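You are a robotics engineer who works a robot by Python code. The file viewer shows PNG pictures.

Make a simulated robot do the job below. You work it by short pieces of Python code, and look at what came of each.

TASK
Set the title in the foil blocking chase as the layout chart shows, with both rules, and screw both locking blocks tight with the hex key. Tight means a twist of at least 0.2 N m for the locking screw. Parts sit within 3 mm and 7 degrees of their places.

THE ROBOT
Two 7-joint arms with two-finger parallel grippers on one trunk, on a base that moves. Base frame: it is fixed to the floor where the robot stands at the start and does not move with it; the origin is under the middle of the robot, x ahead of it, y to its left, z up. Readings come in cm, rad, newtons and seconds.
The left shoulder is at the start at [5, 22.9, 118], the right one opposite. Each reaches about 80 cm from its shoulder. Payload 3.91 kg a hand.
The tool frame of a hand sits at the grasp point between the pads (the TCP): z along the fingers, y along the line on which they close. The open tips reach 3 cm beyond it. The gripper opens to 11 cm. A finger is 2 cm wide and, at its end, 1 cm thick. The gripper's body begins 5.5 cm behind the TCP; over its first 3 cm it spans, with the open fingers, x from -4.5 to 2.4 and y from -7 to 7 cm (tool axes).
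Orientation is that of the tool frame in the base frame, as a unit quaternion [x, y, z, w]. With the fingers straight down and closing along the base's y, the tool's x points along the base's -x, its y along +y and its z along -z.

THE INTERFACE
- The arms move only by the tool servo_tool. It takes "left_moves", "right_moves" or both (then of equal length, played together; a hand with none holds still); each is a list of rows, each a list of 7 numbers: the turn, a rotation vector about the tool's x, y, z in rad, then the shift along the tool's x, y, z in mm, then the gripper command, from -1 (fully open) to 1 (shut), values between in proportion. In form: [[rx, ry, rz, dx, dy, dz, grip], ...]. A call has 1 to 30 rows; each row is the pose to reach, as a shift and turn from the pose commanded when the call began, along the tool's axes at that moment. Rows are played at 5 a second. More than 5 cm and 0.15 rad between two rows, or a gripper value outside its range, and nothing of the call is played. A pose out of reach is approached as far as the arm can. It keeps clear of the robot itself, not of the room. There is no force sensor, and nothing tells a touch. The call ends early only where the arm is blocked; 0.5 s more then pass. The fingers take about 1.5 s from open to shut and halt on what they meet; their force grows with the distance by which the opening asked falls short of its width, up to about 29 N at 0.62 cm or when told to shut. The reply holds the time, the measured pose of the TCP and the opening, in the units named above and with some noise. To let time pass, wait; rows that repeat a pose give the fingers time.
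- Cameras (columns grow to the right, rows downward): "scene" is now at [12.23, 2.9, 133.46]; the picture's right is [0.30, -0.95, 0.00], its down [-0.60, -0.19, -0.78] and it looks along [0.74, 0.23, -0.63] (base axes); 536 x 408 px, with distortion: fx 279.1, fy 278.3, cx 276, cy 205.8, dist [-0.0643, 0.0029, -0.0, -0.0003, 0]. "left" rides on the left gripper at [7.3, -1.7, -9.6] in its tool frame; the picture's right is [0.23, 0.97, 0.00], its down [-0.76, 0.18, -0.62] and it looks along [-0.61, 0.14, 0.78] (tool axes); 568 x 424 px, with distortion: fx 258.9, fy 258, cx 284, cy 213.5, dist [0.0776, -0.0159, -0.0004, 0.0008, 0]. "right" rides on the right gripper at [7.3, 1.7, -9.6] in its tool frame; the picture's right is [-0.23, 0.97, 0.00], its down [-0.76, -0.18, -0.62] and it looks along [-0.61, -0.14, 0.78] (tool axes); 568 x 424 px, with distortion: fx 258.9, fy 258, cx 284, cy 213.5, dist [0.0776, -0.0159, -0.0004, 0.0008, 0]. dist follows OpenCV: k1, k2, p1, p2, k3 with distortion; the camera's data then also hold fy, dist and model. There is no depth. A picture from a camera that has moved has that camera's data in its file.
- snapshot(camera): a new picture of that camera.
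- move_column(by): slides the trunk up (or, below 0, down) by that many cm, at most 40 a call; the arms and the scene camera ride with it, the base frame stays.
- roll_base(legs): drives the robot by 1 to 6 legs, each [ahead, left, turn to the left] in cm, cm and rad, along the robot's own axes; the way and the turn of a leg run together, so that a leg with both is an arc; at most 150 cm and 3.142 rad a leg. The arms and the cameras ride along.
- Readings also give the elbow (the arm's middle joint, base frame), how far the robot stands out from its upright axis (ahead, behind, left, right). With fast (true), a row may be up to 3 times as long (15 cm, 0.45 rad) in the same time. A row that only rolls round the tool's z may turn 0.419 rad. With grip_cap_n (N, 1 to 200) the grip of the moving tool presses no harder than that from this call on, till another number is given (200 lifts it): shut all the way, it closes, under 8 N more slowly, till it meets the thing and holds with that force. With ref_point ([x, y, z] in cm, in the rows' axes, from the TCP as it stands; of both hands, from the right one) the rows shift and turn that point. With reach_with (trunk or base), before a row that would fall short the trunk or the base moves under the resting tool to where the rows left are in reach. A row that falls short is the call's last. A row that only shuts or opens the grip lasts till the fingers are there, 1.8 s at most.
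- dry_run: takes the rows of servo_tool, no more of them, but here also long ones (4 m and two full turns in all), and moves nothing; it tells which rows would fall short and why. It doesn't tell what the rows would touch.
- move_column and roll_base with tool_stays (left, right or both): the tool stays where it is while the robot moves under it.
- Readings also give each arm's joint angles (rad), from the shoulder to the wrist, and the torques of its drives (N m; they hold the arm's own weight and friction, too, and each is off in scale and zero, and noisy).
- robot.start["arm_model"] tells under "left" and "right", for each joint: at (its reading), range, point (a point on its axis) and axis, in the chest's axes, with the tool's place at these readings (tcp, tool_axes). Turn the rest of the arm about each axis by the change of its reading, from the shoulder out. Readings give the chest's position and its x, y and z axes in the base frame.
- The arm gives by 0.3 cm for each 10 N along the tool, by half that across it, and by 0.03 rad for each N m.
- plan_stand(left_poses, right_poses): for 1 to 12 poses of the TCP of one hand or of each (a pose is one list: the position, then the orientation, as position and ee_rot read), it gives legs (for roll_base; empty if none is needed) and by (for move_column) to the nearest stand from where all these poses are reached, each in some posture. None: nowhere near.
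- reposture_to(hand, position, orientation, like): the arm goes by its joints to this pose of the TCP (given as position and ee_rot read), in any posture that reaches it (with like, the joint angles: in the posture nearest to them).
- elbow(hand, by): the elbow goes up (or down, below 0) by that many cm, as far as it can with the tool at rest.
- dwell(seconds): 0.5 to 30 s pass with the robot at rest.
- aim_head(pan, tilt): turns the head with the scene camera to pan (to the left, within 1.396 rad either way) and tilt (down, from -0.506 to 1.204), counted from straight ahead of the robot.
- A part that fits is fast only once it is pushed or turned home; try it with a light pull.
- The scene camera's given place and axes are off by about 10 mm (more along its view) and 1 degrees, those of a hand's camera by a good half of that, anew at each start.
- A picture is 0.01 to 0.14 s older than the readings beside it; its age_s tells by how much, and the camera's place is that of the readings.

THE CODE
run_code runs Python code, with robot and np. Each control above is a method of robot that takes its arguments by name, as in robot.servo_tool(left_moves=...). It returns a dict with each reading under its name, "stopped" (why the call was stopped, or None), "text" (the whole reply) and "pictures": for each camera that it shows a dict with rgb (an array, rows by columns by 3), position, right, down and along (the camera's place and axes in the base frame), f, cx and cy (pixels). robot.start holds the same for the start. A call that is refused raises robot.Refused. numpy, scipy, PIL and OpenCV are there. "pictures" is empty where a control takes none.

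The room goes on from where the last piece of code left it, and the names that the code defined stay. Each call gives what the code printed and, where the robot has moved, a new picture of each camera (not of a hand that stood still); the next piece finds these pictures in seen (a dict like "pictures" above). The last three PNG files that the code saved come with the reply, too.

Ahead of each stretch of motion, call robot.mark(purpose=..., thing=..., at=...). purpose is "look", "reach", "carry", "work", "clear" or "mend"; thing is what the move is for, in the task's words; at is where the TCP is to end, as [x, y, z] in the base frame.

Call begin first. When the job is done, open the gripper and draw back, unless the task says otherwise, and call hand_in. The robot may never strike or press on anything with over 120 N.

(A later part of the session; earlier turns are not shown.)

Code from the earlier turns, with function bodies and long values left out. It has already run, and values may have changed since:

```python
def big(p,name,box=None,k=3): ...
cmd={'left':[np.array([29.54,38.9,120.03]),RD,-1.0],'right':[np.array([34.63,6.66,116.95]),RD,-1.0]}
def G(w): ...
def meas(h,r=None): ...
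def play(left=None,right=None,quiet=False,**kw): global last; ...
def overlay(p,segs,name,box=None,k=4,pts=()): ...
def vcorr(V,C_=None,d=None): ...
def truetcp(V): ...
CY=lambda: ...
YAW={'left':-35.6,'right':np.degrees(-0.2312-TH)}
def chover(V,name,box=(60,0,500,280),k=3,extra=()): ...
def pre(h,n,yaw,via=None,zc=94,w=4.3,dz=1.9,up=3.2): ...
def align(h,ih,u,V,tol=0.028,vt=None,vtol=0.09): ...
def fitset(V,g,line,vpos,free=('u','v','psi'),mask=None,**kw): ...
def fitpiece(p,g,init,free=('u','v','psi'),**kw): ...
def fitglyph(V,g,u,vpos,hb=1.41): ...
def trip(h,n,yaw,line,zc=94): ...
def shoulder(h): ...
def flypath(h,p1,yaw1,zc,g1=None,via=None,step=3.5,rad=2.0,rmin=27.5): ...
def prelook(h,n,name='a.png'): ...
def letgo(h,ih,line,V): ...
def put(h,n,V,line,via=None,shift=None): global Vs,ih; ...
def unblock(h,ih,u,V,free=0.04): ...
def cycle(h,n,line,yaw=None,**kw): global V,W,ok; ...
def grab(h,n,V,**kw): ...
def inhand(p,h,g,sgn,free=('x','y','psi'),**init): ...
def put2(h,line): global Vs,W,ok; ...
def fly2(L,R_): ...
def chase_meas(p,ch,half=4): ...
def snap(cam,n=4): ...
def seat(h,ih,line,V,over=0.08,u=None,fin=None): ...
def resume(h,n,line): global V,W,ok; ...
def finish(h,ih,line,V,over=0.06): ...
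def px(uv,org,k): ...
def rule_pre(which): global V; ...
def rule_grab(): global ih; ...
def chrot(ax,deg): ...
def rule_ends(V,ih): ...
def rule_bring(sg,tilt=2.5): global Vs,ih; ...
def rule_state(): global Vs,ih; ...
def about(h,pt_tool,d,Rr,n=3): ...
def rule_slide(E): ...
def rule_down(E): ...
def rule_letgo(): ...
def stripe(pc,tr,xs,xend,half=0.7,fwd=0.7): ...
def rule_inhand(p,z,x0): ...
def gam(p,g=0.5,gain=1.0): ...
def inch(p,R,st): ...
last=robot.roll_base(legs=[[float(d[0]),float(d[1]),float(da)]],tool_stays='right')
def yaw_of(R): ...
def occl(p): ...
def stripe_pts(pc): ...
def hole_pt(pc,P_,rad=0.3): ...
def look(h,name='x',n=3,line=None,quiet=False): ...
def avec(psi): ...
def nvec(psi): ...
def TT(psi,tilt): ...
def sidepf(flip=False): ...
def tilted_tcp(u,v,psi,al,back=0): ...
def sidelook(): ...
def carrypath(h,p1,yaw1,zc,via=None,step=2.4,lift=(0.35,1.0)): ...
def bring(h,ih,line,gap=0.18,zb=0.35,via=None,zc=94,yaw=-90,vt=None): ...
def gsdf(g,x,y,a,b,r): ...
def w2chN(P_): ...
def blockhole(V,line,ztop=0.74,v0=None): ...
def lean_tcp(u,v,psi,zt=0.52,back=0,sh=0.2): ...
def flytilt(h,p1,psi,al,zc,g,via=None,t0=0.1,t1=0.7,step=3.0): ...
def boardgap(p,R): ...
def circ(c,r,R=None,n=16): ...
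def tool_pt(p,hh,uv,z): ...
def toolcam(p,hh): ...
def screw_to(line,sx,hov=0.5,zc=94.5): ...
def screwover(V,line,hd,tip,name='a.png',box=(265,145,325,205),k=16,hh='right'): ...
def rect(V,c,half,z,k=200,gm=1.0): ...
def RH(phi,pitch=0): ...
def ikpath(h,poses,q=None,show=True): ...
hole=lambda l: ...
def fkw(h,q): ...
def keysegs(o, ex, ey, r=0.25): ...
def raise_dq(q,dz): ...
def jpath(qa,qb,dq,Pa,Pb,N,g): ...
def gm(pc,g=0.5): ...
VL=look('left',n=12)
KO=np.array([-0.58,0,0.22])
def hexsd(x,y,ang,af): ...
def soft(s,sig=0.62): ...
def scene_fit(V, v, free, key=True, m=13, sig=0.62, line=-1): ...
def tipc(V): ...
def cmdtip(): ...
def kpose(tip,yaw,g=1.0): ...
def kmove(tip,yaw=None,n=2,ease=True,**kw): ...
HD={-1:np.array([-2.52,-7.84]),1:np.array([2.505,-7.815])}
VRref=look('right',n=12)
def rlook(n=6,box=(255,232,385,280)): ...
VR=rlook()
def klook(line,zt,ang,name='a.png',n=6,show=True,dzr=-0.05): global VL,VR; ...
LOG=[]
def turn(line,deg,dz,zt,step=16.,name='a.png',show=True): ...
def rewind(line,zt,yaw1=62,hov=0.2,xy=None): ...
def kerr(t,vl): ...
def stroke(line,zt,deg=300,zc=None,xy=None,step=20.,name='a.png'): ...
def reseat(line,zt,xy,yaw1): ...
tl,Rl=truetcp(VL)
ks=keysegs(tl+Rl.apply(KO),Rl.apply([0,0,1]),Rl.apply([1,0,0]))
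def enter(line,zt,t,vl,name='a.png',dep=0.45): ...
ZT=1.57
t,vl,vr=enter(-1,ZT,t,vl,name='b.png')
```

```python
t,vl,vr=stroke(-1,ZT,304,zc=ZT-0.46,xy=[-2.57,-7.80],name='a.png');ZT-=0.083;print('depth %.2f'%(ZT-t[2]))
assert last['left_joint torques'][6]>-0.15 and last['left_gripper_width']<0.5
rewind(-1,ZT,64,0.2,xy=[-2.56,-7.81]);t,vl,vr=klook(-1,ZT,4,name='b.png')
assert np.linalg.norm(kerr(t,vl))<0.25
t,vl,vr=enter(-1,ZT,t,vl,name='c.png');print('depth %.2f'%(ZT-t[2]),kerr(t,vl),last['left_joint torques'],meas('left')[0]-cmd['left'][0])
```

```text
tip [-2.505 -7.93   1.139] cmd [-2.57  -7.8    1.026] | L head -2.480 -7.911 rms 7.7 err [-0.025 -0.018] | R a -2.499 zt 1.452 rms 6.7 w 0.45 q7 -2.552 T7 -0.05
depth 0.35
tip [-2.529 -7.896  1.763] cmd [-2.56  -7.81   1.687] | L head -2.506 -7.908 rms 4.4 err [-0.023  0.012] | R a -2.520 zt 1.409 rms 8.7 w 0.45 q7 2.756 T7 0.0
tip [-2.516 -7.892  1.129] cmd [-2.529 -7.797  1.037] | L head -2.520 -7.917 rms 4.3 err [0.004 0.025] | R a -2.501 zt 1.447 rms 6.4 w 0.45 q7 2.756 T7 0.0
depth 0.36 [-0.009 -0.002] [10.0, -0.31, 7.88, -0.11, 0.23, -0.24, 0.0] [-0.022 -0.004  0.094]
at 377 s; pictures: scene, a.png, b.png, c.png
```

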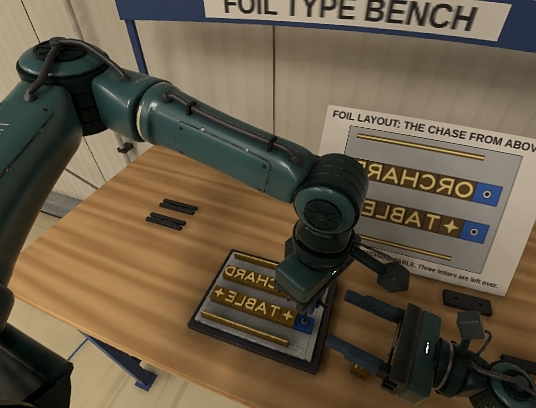

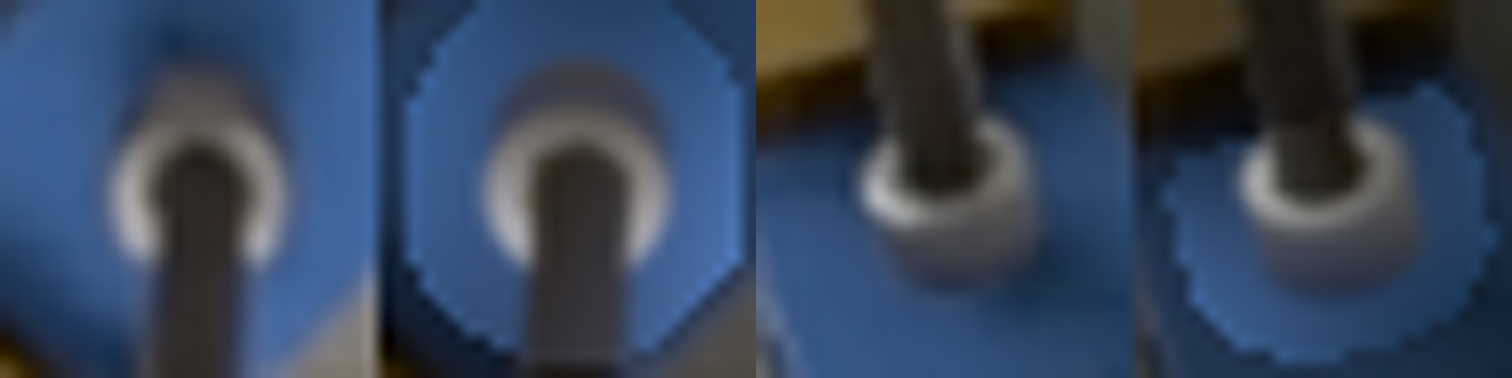

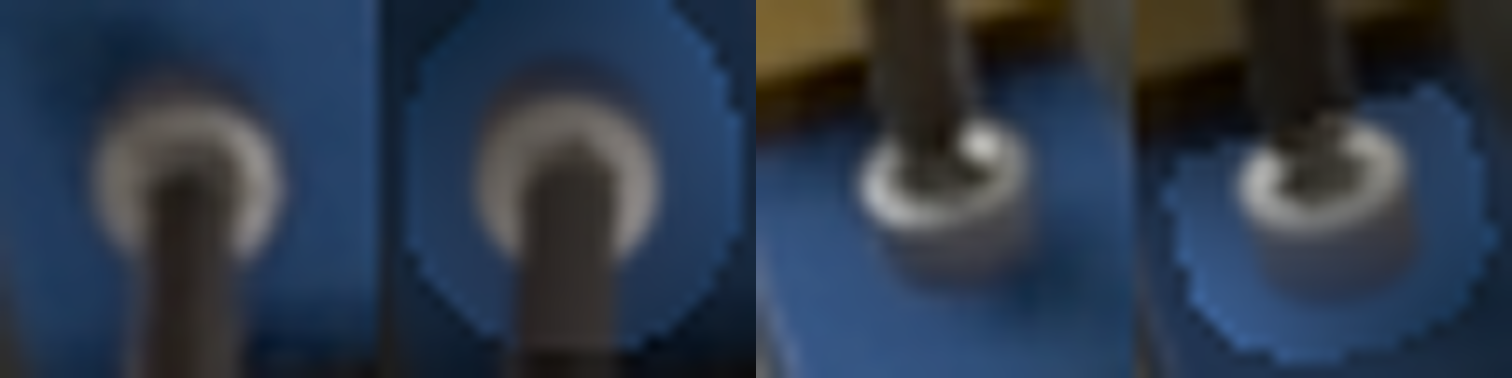

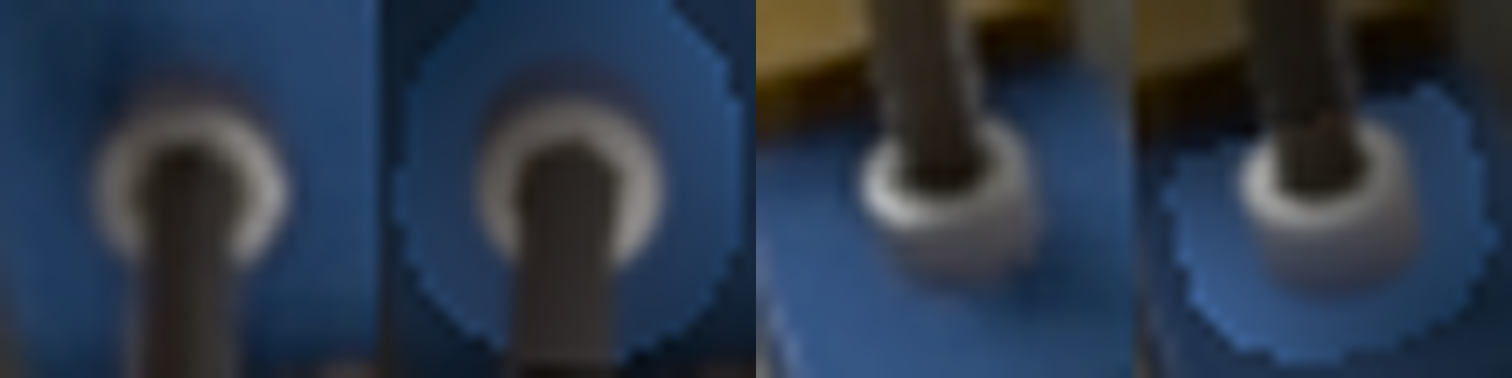

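```python
def spin(deg,step=20.):
    c=cmdtip();y0=YAW['left']-CY();n=max(1,int(np.ceil(abs(deg)/step*1.3))) if abs(deg)>30 else max(1,int(np.ceil(abs(deg)/7.8)));P_=[]
    for i in range(1,n+1):
        s=i/n
        if abs(deg)>30: s=s-0.3*np.sin(2*np.pi*s)/(2*np.pi)
        P_.append(kpose([*c[:2],c[2]-deg/3600*s],y0-deg*s))
    r=play(left=P_,quiet=True,**(dict(fast=True) if abs(deg)>30 else {}));YAW['left']=y0-deg+CY()
    lag=np.degrees((meas('left')[1]*cmd['left'][1].inv()).as_rotvec()[2]);T=last['left_joint torques'][6];w=last['left_gripper_width']
    print('yaw %.0f T7 %.2f w %.2f lag %.2f q7 %.2f dz %.2f'%(y0-deg,T,w,lag,last['left_joint angles'][6],meas('left')[0][2]-cmd['left'][0][2]));return T,w
def feel(total,inc):
    done=0
    while done<total-1e-6:
        d=min(inc,total-done);T,w=spin(d);done+=d
        if T<-0.15 or w>0.49 or last['stopped']: return True,done
    return False,done
T,w=spin(212);hit=T<-0.15 or w>0.49;dn=0
if not hit: hit,dn=feel(92,23)
ZT-=(208+dn)/3600;print(hit,dn,ZT)
t,vl,vr=klook(-1,ZT,YAW['left']%60)
```

```text
yaw -148 T7 -0.05 w 0.45 lag -0.19 q7 -0.98 dz 0.01
yaw -171 T7 -0.04 w 0.45 lag -0.12 q7 -1.38 dz 0.09
yaw -194 T7 -0.17 w 0.45 lag 0.36 q7 -1.77 dz 0.20
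True 46 1.4164444444444446
tip [-3.009 -7.925  0.254] cmd [-2.529 -7.797  0.965] | L head -2.670 -7.979 rms 7.2 err [-0.339  0.054] | R a -2.474 zt 1.438 rms 10.9 w 0.45 q7 -1.768 T7 -0.17
at 383 s; pictures: scene, left, a.png
```

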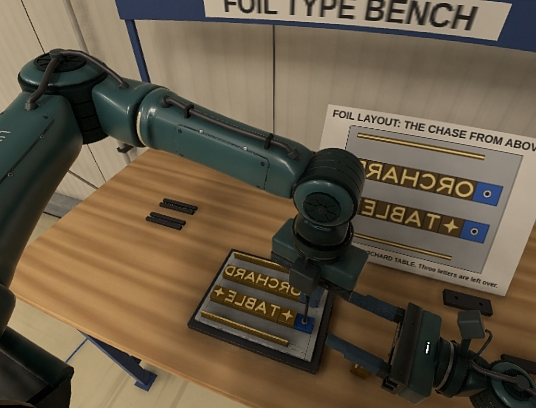

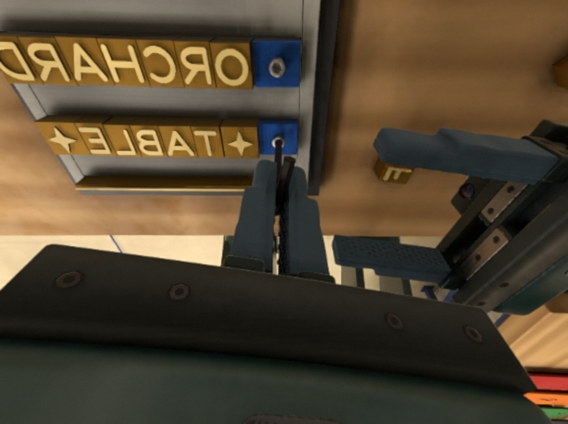

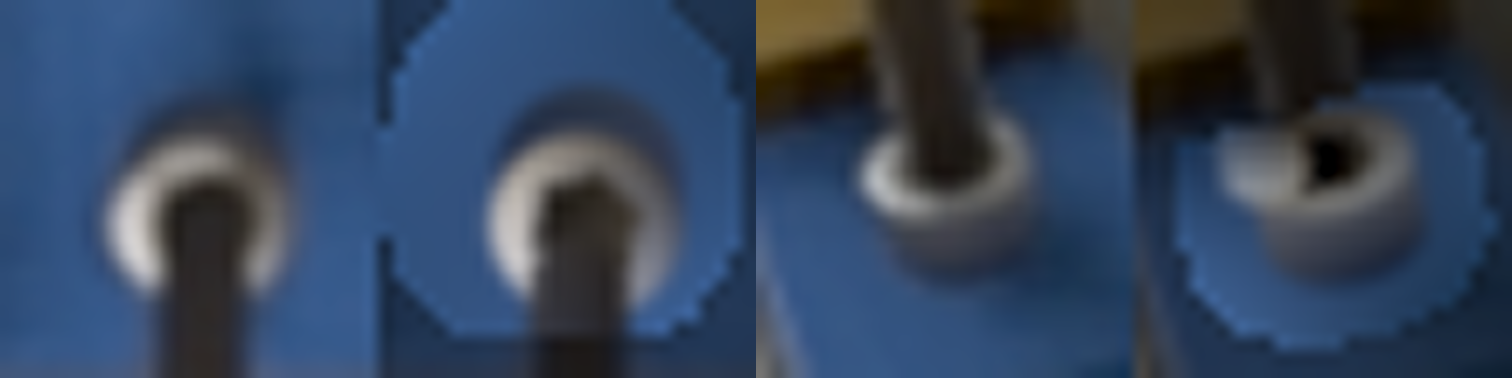

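```python
def tighten(target=0.34,inc=6,maxdeg=48):
    dn=0
    while dn<maxdeg and last['left_joint angles'][6]>-2.85:
        T,w=spin(inc);dn+=inc
        if T<-target or w>0.58 or last['stopped']: break
    return dn
print(tighten())
P1=snap('left',6);big(gm(P1,0.6),'a.png',(235,115,335,215),9)
```

```text
yaw -200 T7 -0.23 w 0.46 lag 0.15 q7 -1.87 dz 0.20
yaw -206 T7 -0.25 w 0.46 lag 0.61 q7 -1.97 dz 0.20
yaw -212 T7 -0.29 w 0.46 lag 0.43 q7 -2.08 dz 0.15
yaw -218 T7 -0.32 w 0.47 lag 0.75 q7 -2.18 dz 0.15
yaw -224 T7 -0.37 w 0.52 lag 0.80 q7 -2.28 dz 0.14
30
at 386 s; pictures: scene, left, a.png
```

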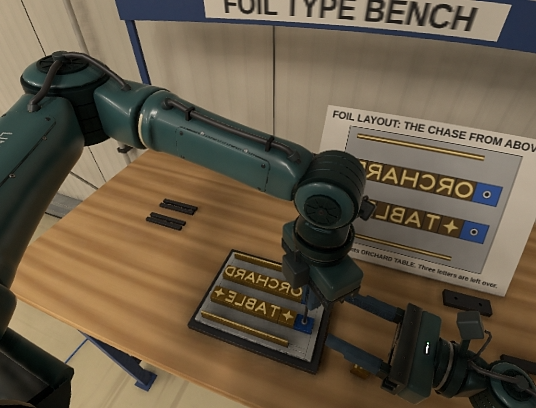

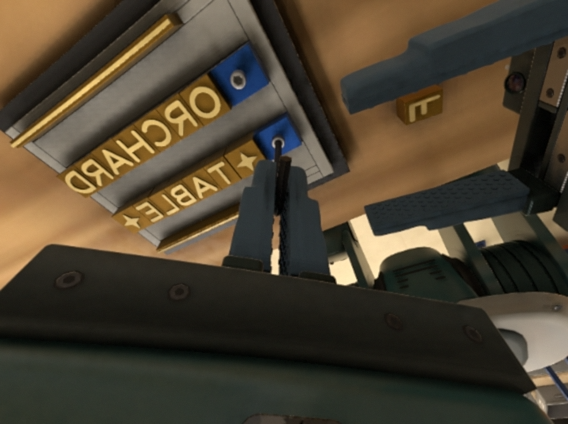

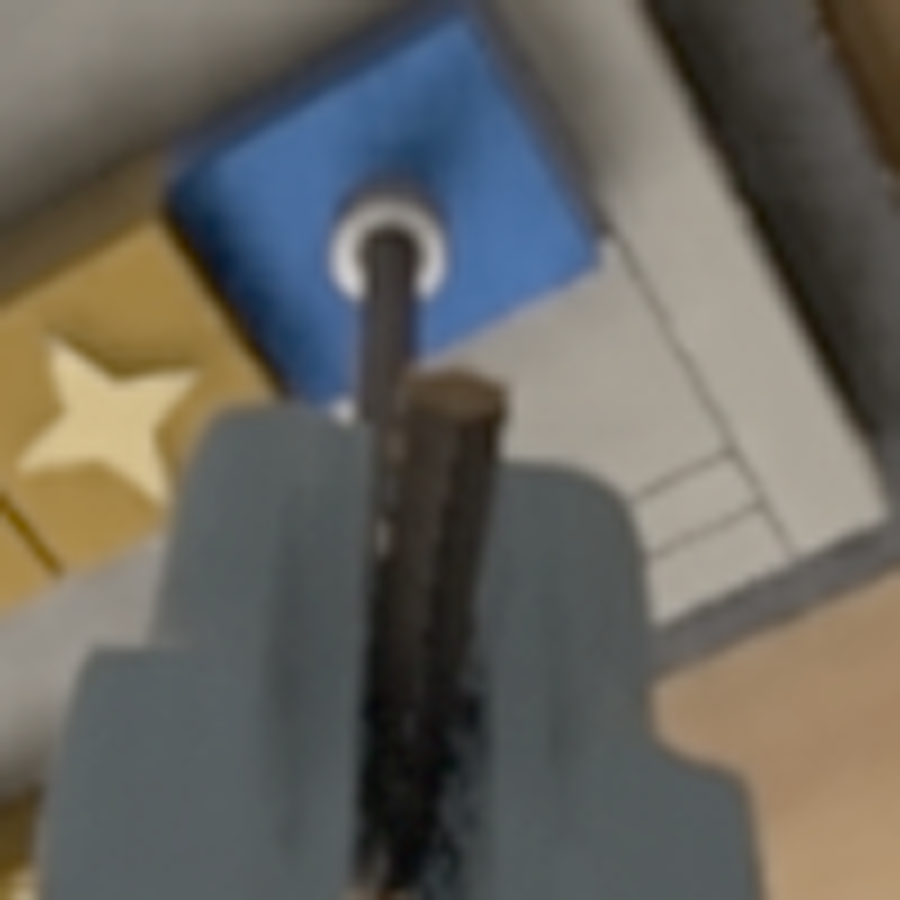

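```python
spin(-8)
c=cmdtip();y0=YAW['left']-CY();ZT=1.83;en=np.array([HD[1][0]-0.03,-7.79,ZT+0.3]);yaw1=78
robot.mark(purpose='work',thing='locking screw',at=kpose([*HD[1],1.5],78)[0].tolist())
P_=[kpose(c+[0,0,0.4],y0),kpose(c+[0,0,1.1],y0)];n=17;c1=c+[0,0,1.1]
for i in range(1,n+1):
    s=i/n;s2=s-0.25*np.sin(2*np.pi*s)/(2*np.pi);k=np.clip(s/0.8,0,1);k=k*k*(3-2*k);q=c1*(1-k)+en*k;q[2]=c1[2]*(1-s)+en[2]*s+0.9*np.sin(np.pi*s)
    P_.append(kpose(q,y0+(yaw1-y0)*s2))
Rr_=[(cmd['right'][0],cmd['right'][1],G(9.5))]*len(P_)
r=play(left=P_[:2],quiet=True);assert last['left_gripper_width']<0.5
r=play(left=P_[2:],right=[(cmd['right'][0],cmd['right'][1],G(6.5+3*min(1,(i+1)/4))) for i in range(n)],quiet=True,fast=True);YAW['left']=yaw1+CY()
Vn=rlook(10,box=(255,232,355,280));print(Vn['shift']);VRref['p']=Vn['p']
t,vl,vr=klook(1,ZT,18)
tl,Rl=truetcp(VL);overlay(gm(vcorr(VL)),keysegs(tl+Rl.apply(KO),Rl.apply([0,0,1]),Rl.apply([1,0,0])),'b.png',(245,105,315,185),12)
big(gm(VR['p'],0.7),'c.png',(280,175,400,255),10)
```

```text
yaw -216 T7 0.03 w 0.43 lag -0.27 q7 -2.15 dz 0.14
[-0.239  0.067]
tip [ 2.533 -7.891  2.14 ] cmd [ 2.475 -7.79   2.13 ] | L head 2.499 -7.897 rms 5.1 err [0.034 0.006] | R a 2.499 zt 1.785 rms 12.4 w 0.43 q7 2.817 T7 0.04
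at 391 s; pictures: scene, right, left, a.png, b.png, c.png
```

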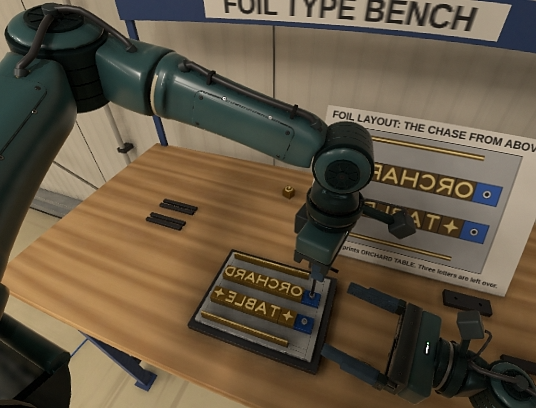

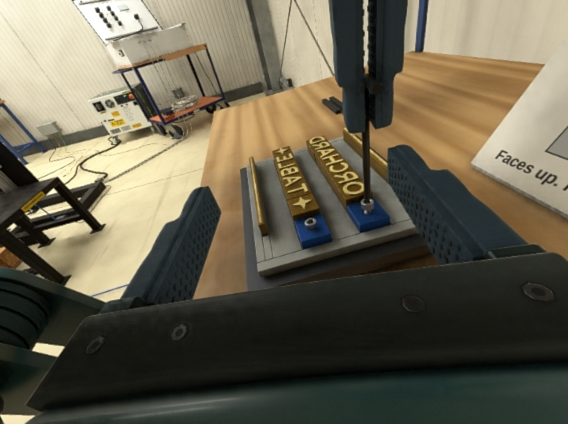

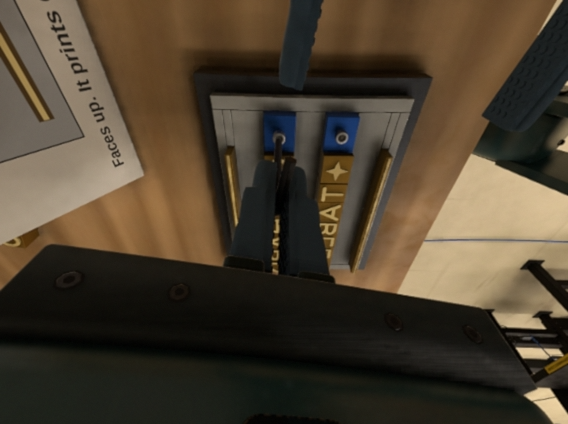

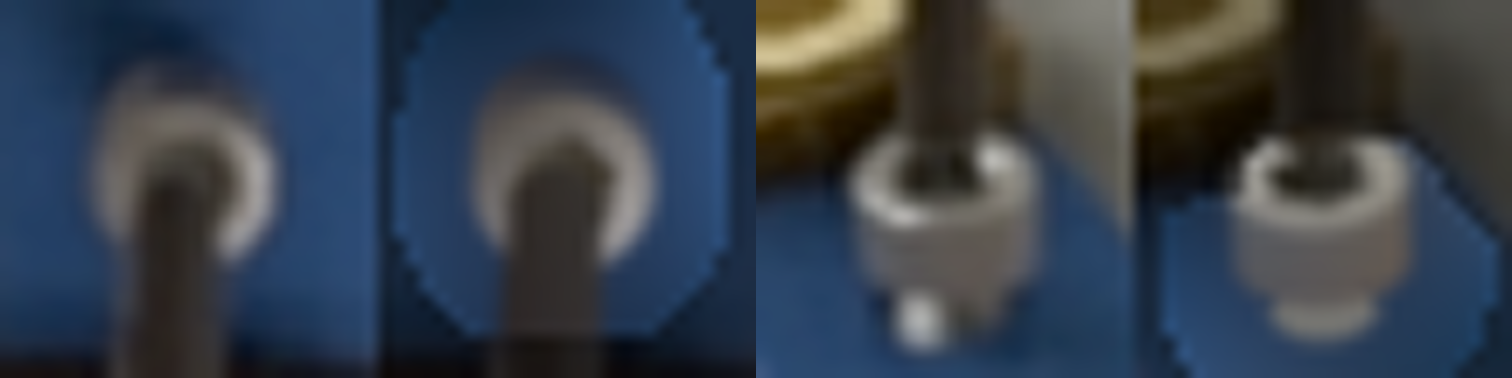

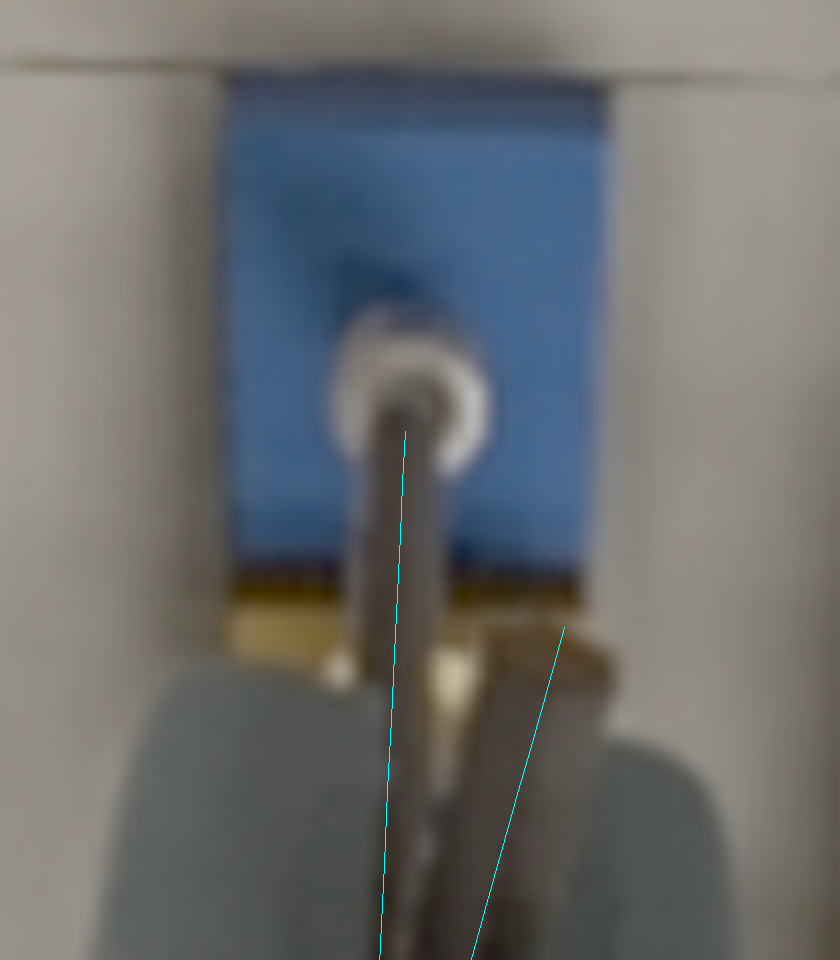

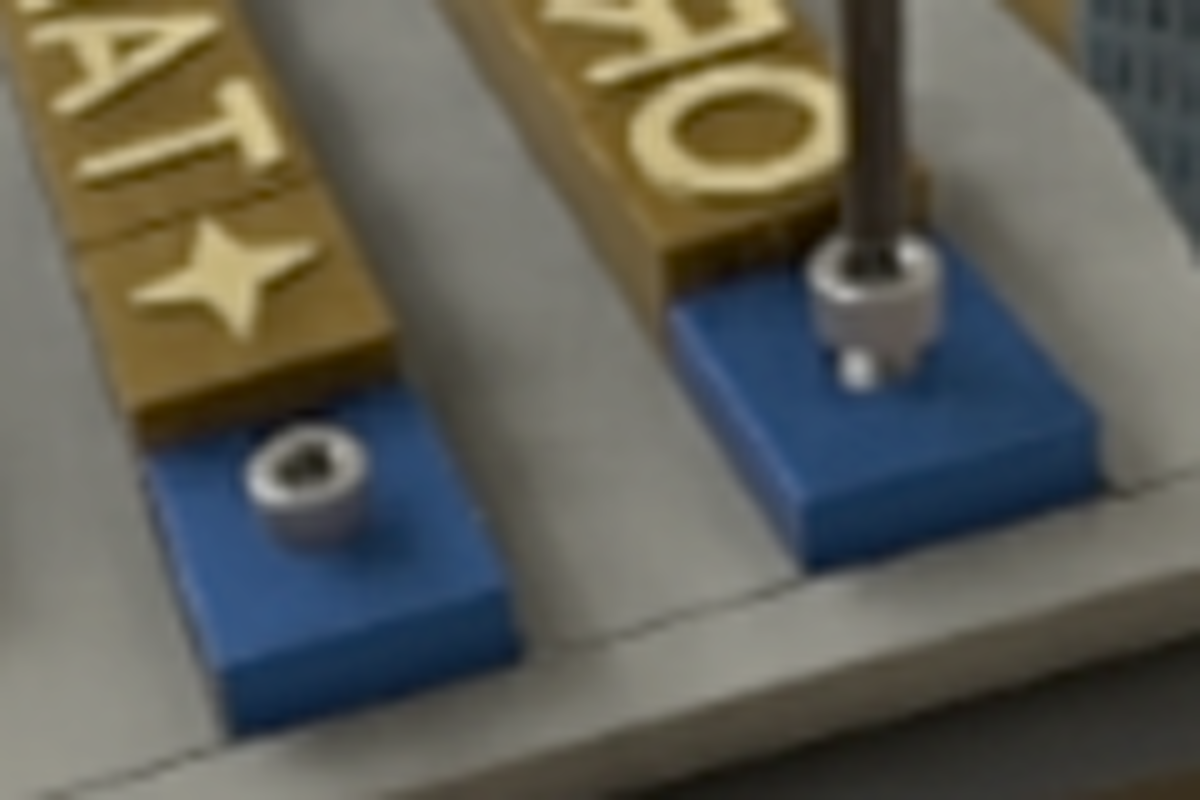

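```python
_rl=rlook
rlook=lambda n=6,box=(255,232,355,280):_rl(n,box)
t,vl,vr=enter(1,ZT,t,vl,name='a.png',dep=0.46);print('depth %.2f'%(ZT-t[2]),kerr(t,vl),last['left_joint torques'],meas('left')[0]-cmd['left'][0])
if ZT-t[2]>0.26:
    XY1=cmdtip()[:2].copy()
    t,vl,vr=stroke(1,ZT,300,zc=ZT-0.48,step=18,name='b.png');ZT-=0.083;print('depth %.2f'%(ZT-t[2]))
```

```text
tip [ 2.477 -7.913  1.467] cmd [ 2.451 -7.77   1.37 ] | L head 2.499 -7.889 rms 4.5 err [-0.021 -0.024] | R a 2.503 zt 1.808 rms 13.6 w 0.43 q7 2.827 T7 0.03
depth 0.36 [-0.028 -0.053] [11.26, -0.74, 8.34, -0.04, 0.28, 0.17, 0.03] [-0.016 -0.077  0.171]
tip [ 2.514 -7.891  1.349] cmd [ 2.451 -7.77   1.267] | L head 2.524 -7.881 rms 7.3 err [-0.01 -0.01] | R a 2.511 zt 1.709 rms 8.1 w 0.43 q7 -2.417 T7 -0.05
depth 0.40
at 397 s; pictures: scene, right, left, a.png, b.png
```

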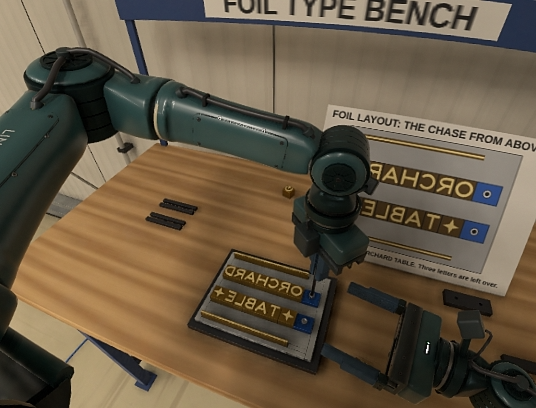

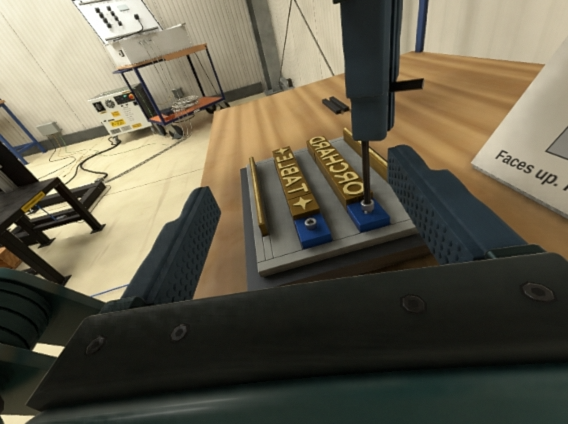

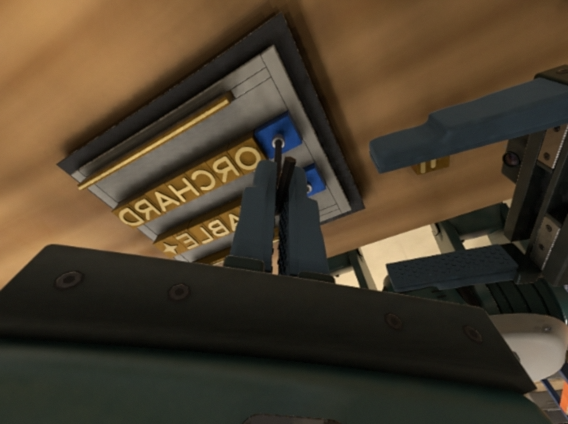

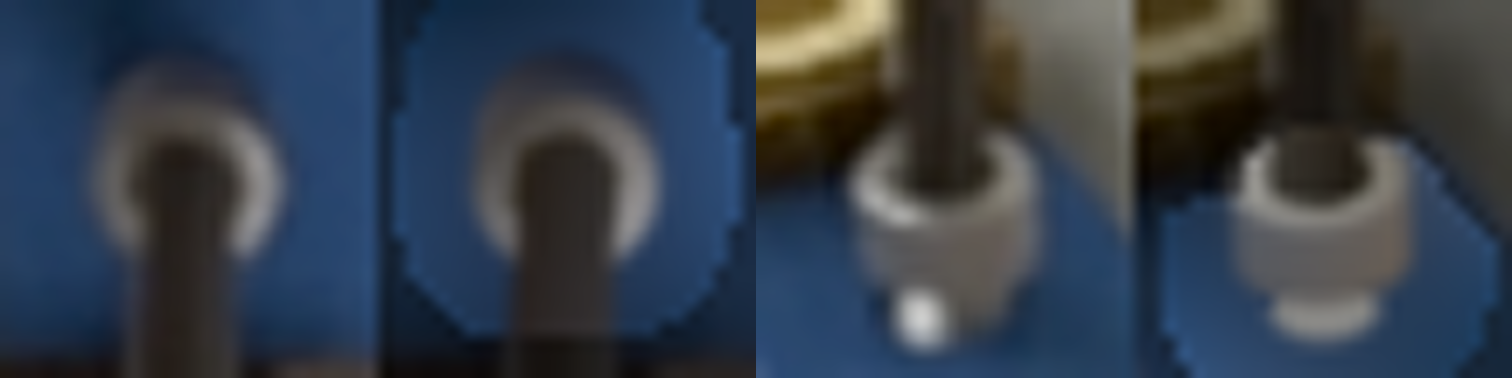

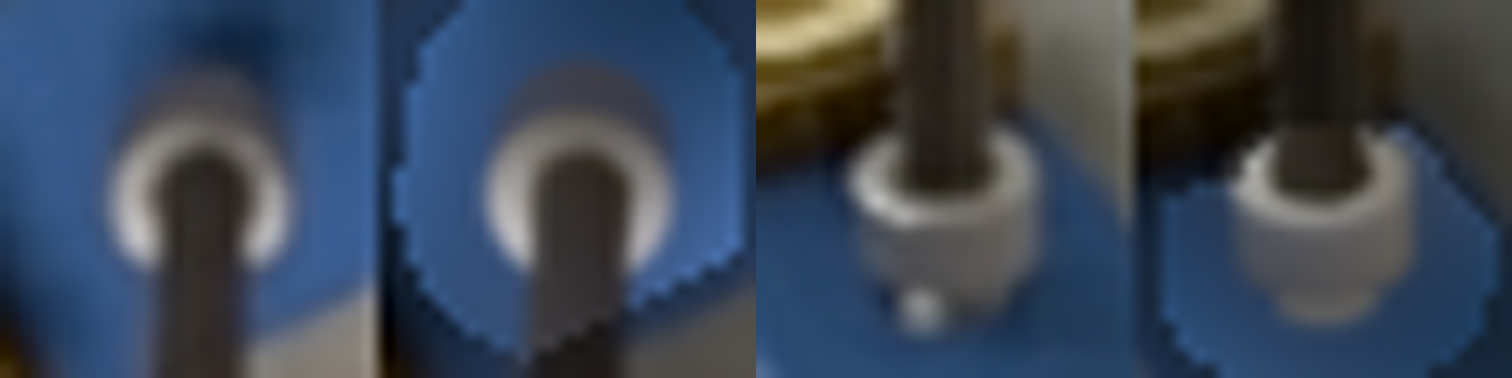

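```python
def reenter(line,xy,yaw1):
    global t,vl,vr
    rewind(line,ZT,yaw1,0.2,xy=xy);t,vl,vr=klook(line,ZT,yaw1%60,name='a.png')
    assert np.linalg.norm(kerr(t,vl))<0.25
    t,vl,vr=enter(line,ZT,t,vl,name='b.png',dep=0.46);print('depth %.2f'%(ZT-t[2]),kerr(t,vl),meas('left')[0]-cmd['left'][0]);return ZT-t[2]>0.25
NS=1
for k in range(3):
    if not reenter(1,[2.46,-7.78],82): print('not home');break
    t,vl,vr=stroke(1,ZT,304,zc=ZT-0.46,xy=[2.455,-7.78],name='c.png');ZT-=0.083;NS+=1;print('stroke',NS,'depth %.2f'%(ZT-t[2]),ZT)
    if last['left_joint torques'][6]<-0.15 or last['left_gripper_width']>0.49 or abs(vr['zt']+0.03-ZT)>0.07: print('check');break
```

```text
tip [ 2.414 -7.989  1.968] cmd [ 2.46  -7.78   1.947] | L head 2.513 -7.905 rms 5.5 err [-0.099 -0.083] | R a 2.502 zt 1.676 rms 10.5 w 0.43 q7 2.88 T7 -0.08
tip [ 2.502 -7.91   1.362] cmd [ 2.548 -7.684  1.287] | L head 2.503 -7.901 rms 5.1 err [-0.001 -0.009] | R a 2.516 zt 1.661 rms 11.1 w 0.43 q7 2.876 T7 0.02
depth 0.38 [-0.005 -0.038] [-0.16  -0.133  0.174]
tip [ 2.504 -7.892  1.27 ] cmd [ 2.455 -7.78   1.203] | L head 2.526 -7.884 rms 7.2 err [-0.023 -0.008] | R a 2.533 zt 1.589 rms 7.6 w 0.43 q7 -2.416 T7 -0.05
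stroke 2 depth 0.39 1.6640000000000001
check
at 407 s; pictures: scene, right, a.png, b.png, c.png
```

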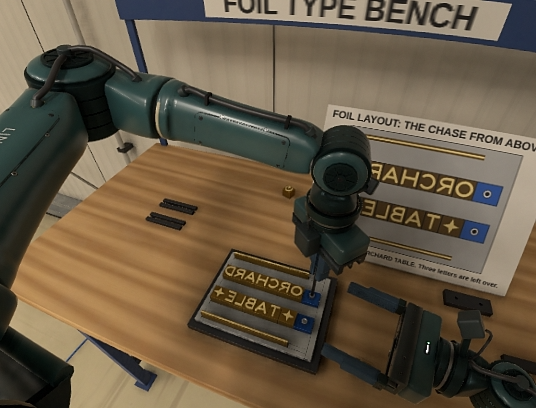

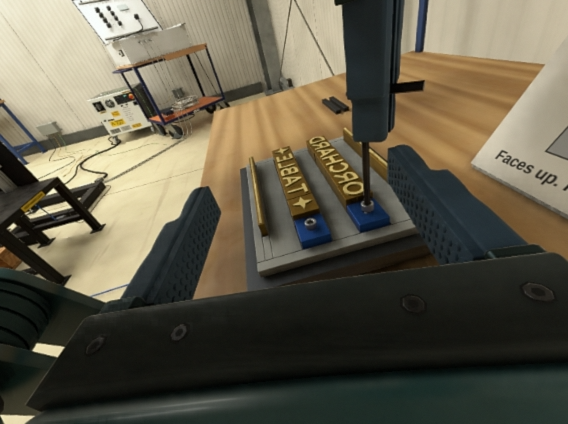

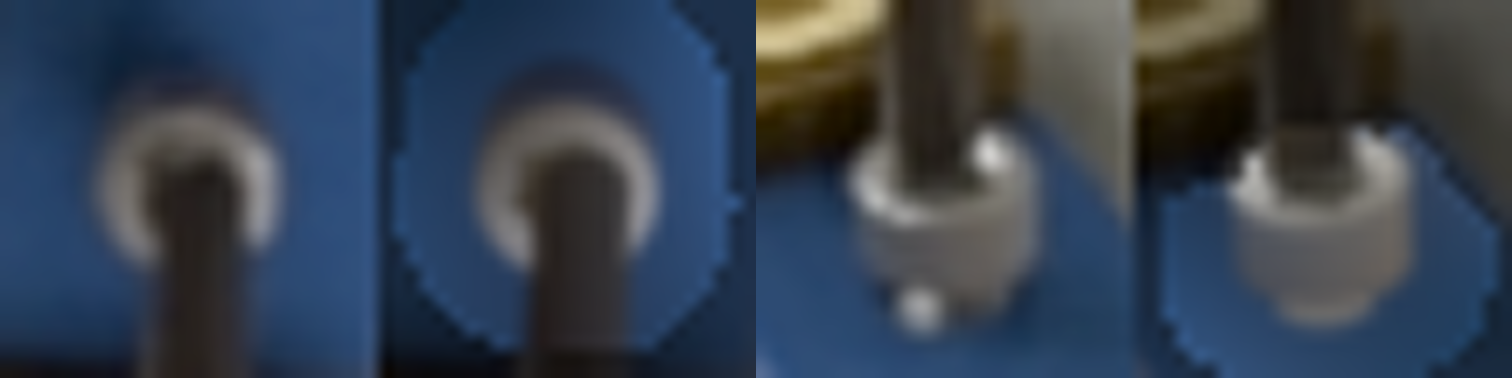

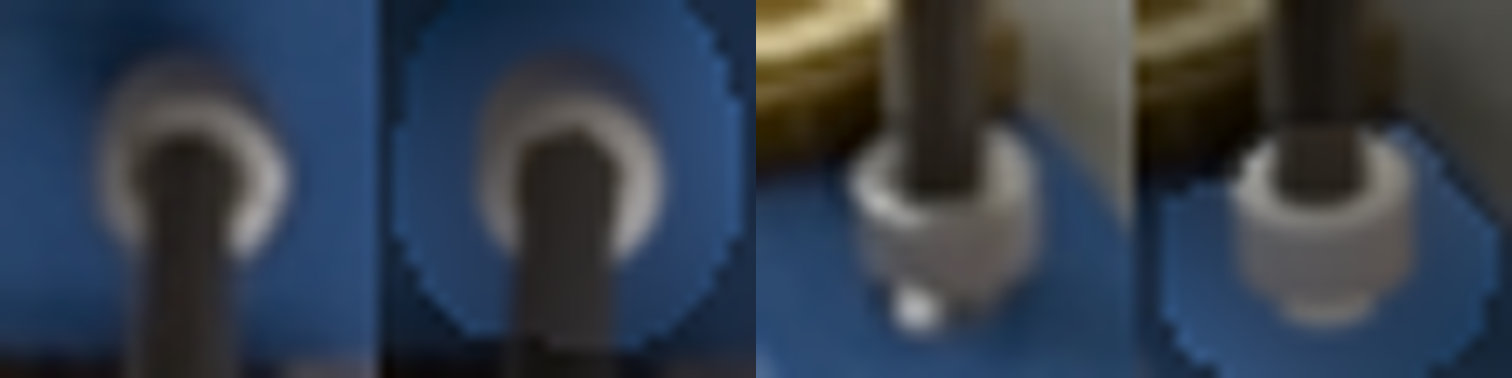

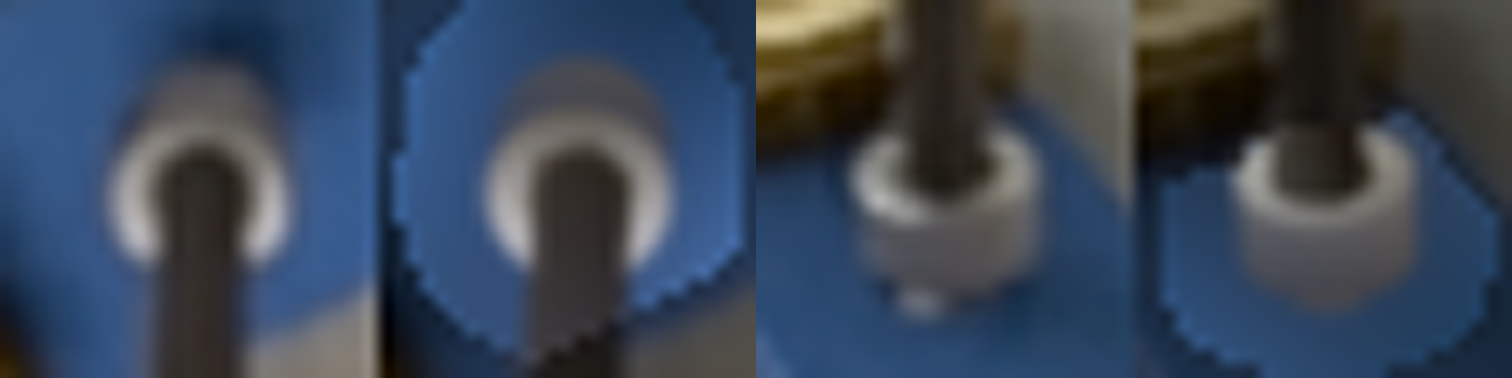

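```python
ZT=1.645;okk=True
for k in range(2):
    if not reenter(1,[2.49,-7.74],82): print('not home');okk=False;break
    t,vl,vr=stroke(1,ZT,304,zc=ZT-0.46,xy=[2.47,-7.77],name='c.png');ZT-=0.083;NS+=1;print('stroke',NS,'depth %.2f'%(ZT-t[2]),ZT)
    if last['left_joint torques'][6]<-0.15 or last['left_gripper_width']>0.49 or abs(vr['zt']+0.10-ZT)>0.07: print('check');okk=False;break
if okk: print(reenter(1,[2.49,-7.74],82))
```

```text
tip [ 2.535 -7.829  1.914] cmd [ 2.49  -7.74   1.845] | L head 2.499 -7.879 rms 5.0 err [0.035 0.05 ] | R a 2.501 zt 1.613 rms 9.2 w 0.43 q7 2.871 T7 -0.04
tip [ 2.518 -7.899  1.267] cmd [ 2.464 -7.757  1.185] | L head 2.514 -7.897 rms 5.2 err [ 0.004 -0.002] | R a 2.520 zt 1.603 rms 8.8 w 0.43 q7 2.875 T7 -0.05
depth 0.38 [-0.    -0.032] [-0.036 -0.039  0.116]
tip [ 2.503 -7.868  1.174] cmd [ 2.47  -7.77   1.101] | L head 2.519 -7.887 rms 6.4 err [-0.017  0.02 ] | R a 2.527 zt 1.512 rms 5.2 w 0.43 q7 -2.424 T7 -0.03
stroke 3 depth 0.39 1.562
tip [ 2.484 -7.851  1.797] cmd [ 2.49  -7.74   1.762] | L head 2.509 -7.902 rms 4.8 err [-0.024  0.051] | R a 2.521 zt 1.492 rms 8.4 w 0.43 q7 2.862 T7 0.01
tip [ 2.513 -7.894  1.2  ] cmd [ 2.514 -7.758  1.102] | L head 2.496 -7.900 rms 5.3 err [0.017 0.006] | R a 2.532 zt 1.507 rms 5.8 w 0.43 q7 2.864 T7 -0.03
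depth 0.36 [ 0.013 -0.024] [-0.077 -0.065  0.109]
tip [ 2.523 -7.848  1.088] cmd [ 2.47  -7.77   1.018] | L head 2.540 -7.884 rms 6.5 err [-0.017  0.036] | R a 2.526 zt 1.420 rms 7.4 w 0.43 q7 -2.426 T7 -0.07
stroke 4 depth 0.39 1.479
tip [ 2.489 -7.919  1.736] cmd [ 2.49  -7.74   1.679] | L head 2.505 -7.906 rms 4.4 err [-0.016 -0.014] | R a 2.518 zt 1.426 rms 10.9 w 0.43 q7 2.854 T7 0.0
tip [ 2.533 -7.892  1.114] cmd [ 2.507 -7.703  1.019] | L head 2.500 -7.893 rms 5.1 err [0.033 0.001] | R a 2.518 zt 1.439 rms 7.0 w 0.43 q7 2.854 T7 0.04
depth 0.36 [ 0.029 -0.029] [-0.063 -0.059  0.192]
True
at 432 s; pictures: scene, right, left, c.png, a.png, b.png
```

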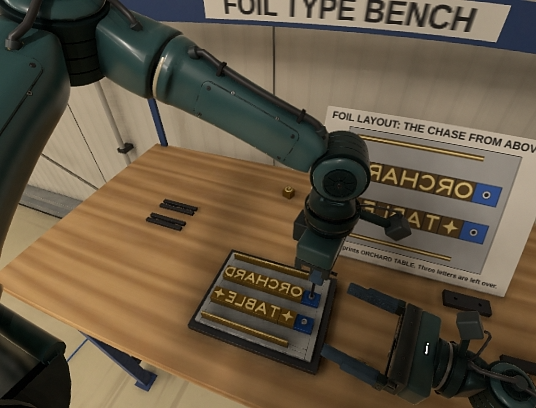

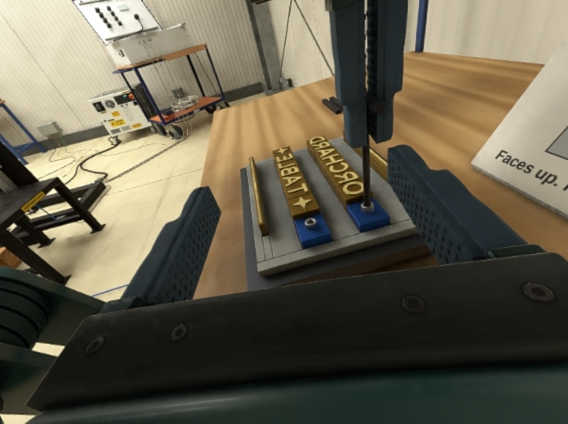

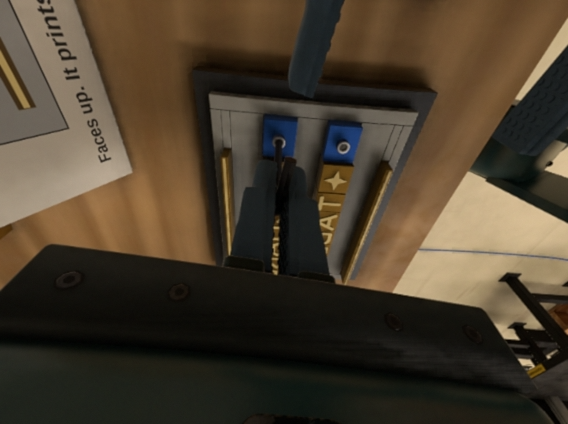

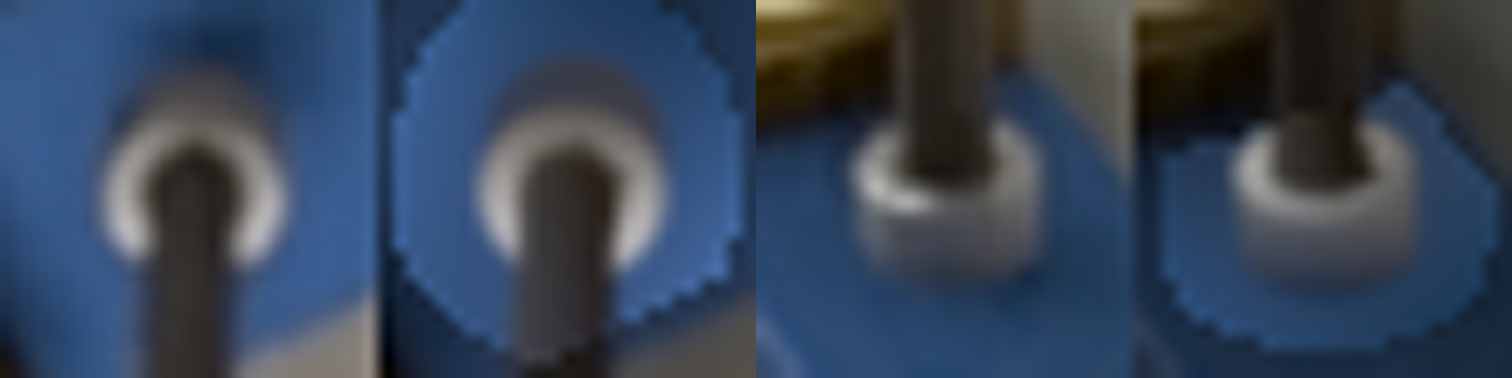

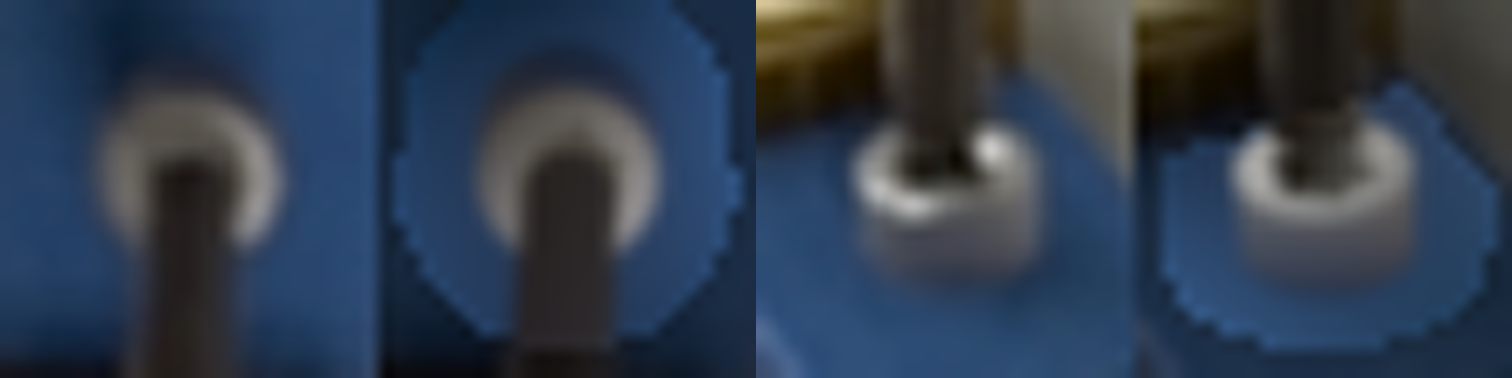

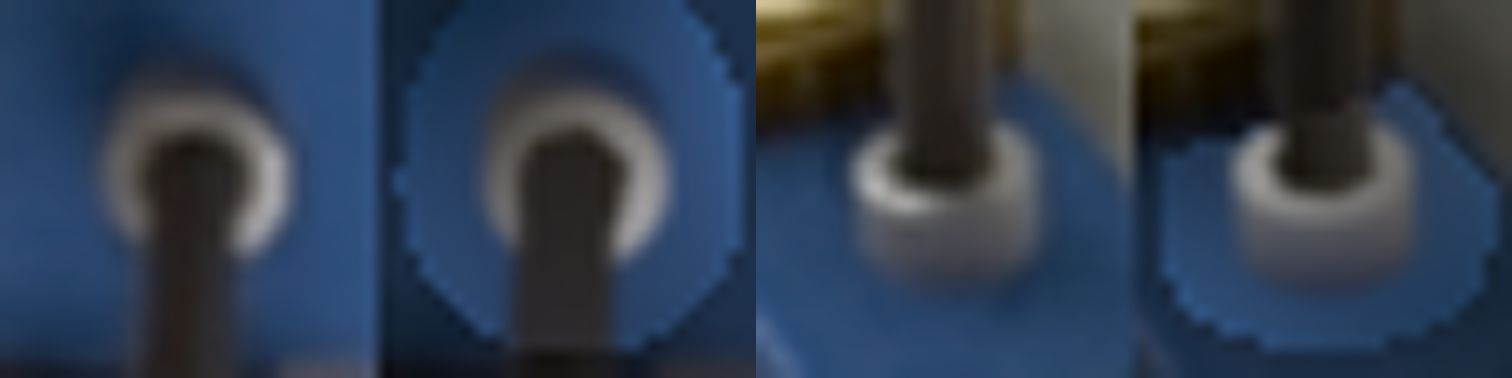

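```python
T,w=spin(180);hit=T<-0.15 or w>0.49;dn=0
if not hit: hit,dn=feel(140,20)
print(hit,dn)
if hit and last['left_joint torques'][6]>-0.34: print(tighten(0.34,7,49))
P1=snap('left',6);big(gm(P1,0.6),'a.png',(235,115,335,215),9)
```

```text
yaw -98 T7 -0.05 w 0.43 lag -0.26 q7 -0.27 dz 0.21
yaw -118 T7 -0.08 w 0.43 lag -0.13 q7 -0.62 dz 0.09
yaw -138 T7 0.00 w 0.43 lag -0.16 q7 -0.98 dz 0.15
yaw -158 T7 -0.11 w 0.43 lag -0.13 q7 -1.33 dz 0.04
yaw -178 T7 -0.17 w 0.43 lag 0.19 q7 -1.67 dz 0.16
True 80
yaw -185 T7 -0.26 w 0.44 lag 0.19 q7 -1.78 dz 0.17
yaw -192 T7 -0.29 w 0.44 lag 0.54 q7 -1.90 dz 0.14
yaw -199 T7 -0.34 w 0.47 lag 0.64 q7 -2.02 dz 0.19
yaw -206 T7 -0.38 w 0.54 lag 0.72 q7 -2.14 dz 0.19
28
at 441 s; pictures: scene, left, a.png
```

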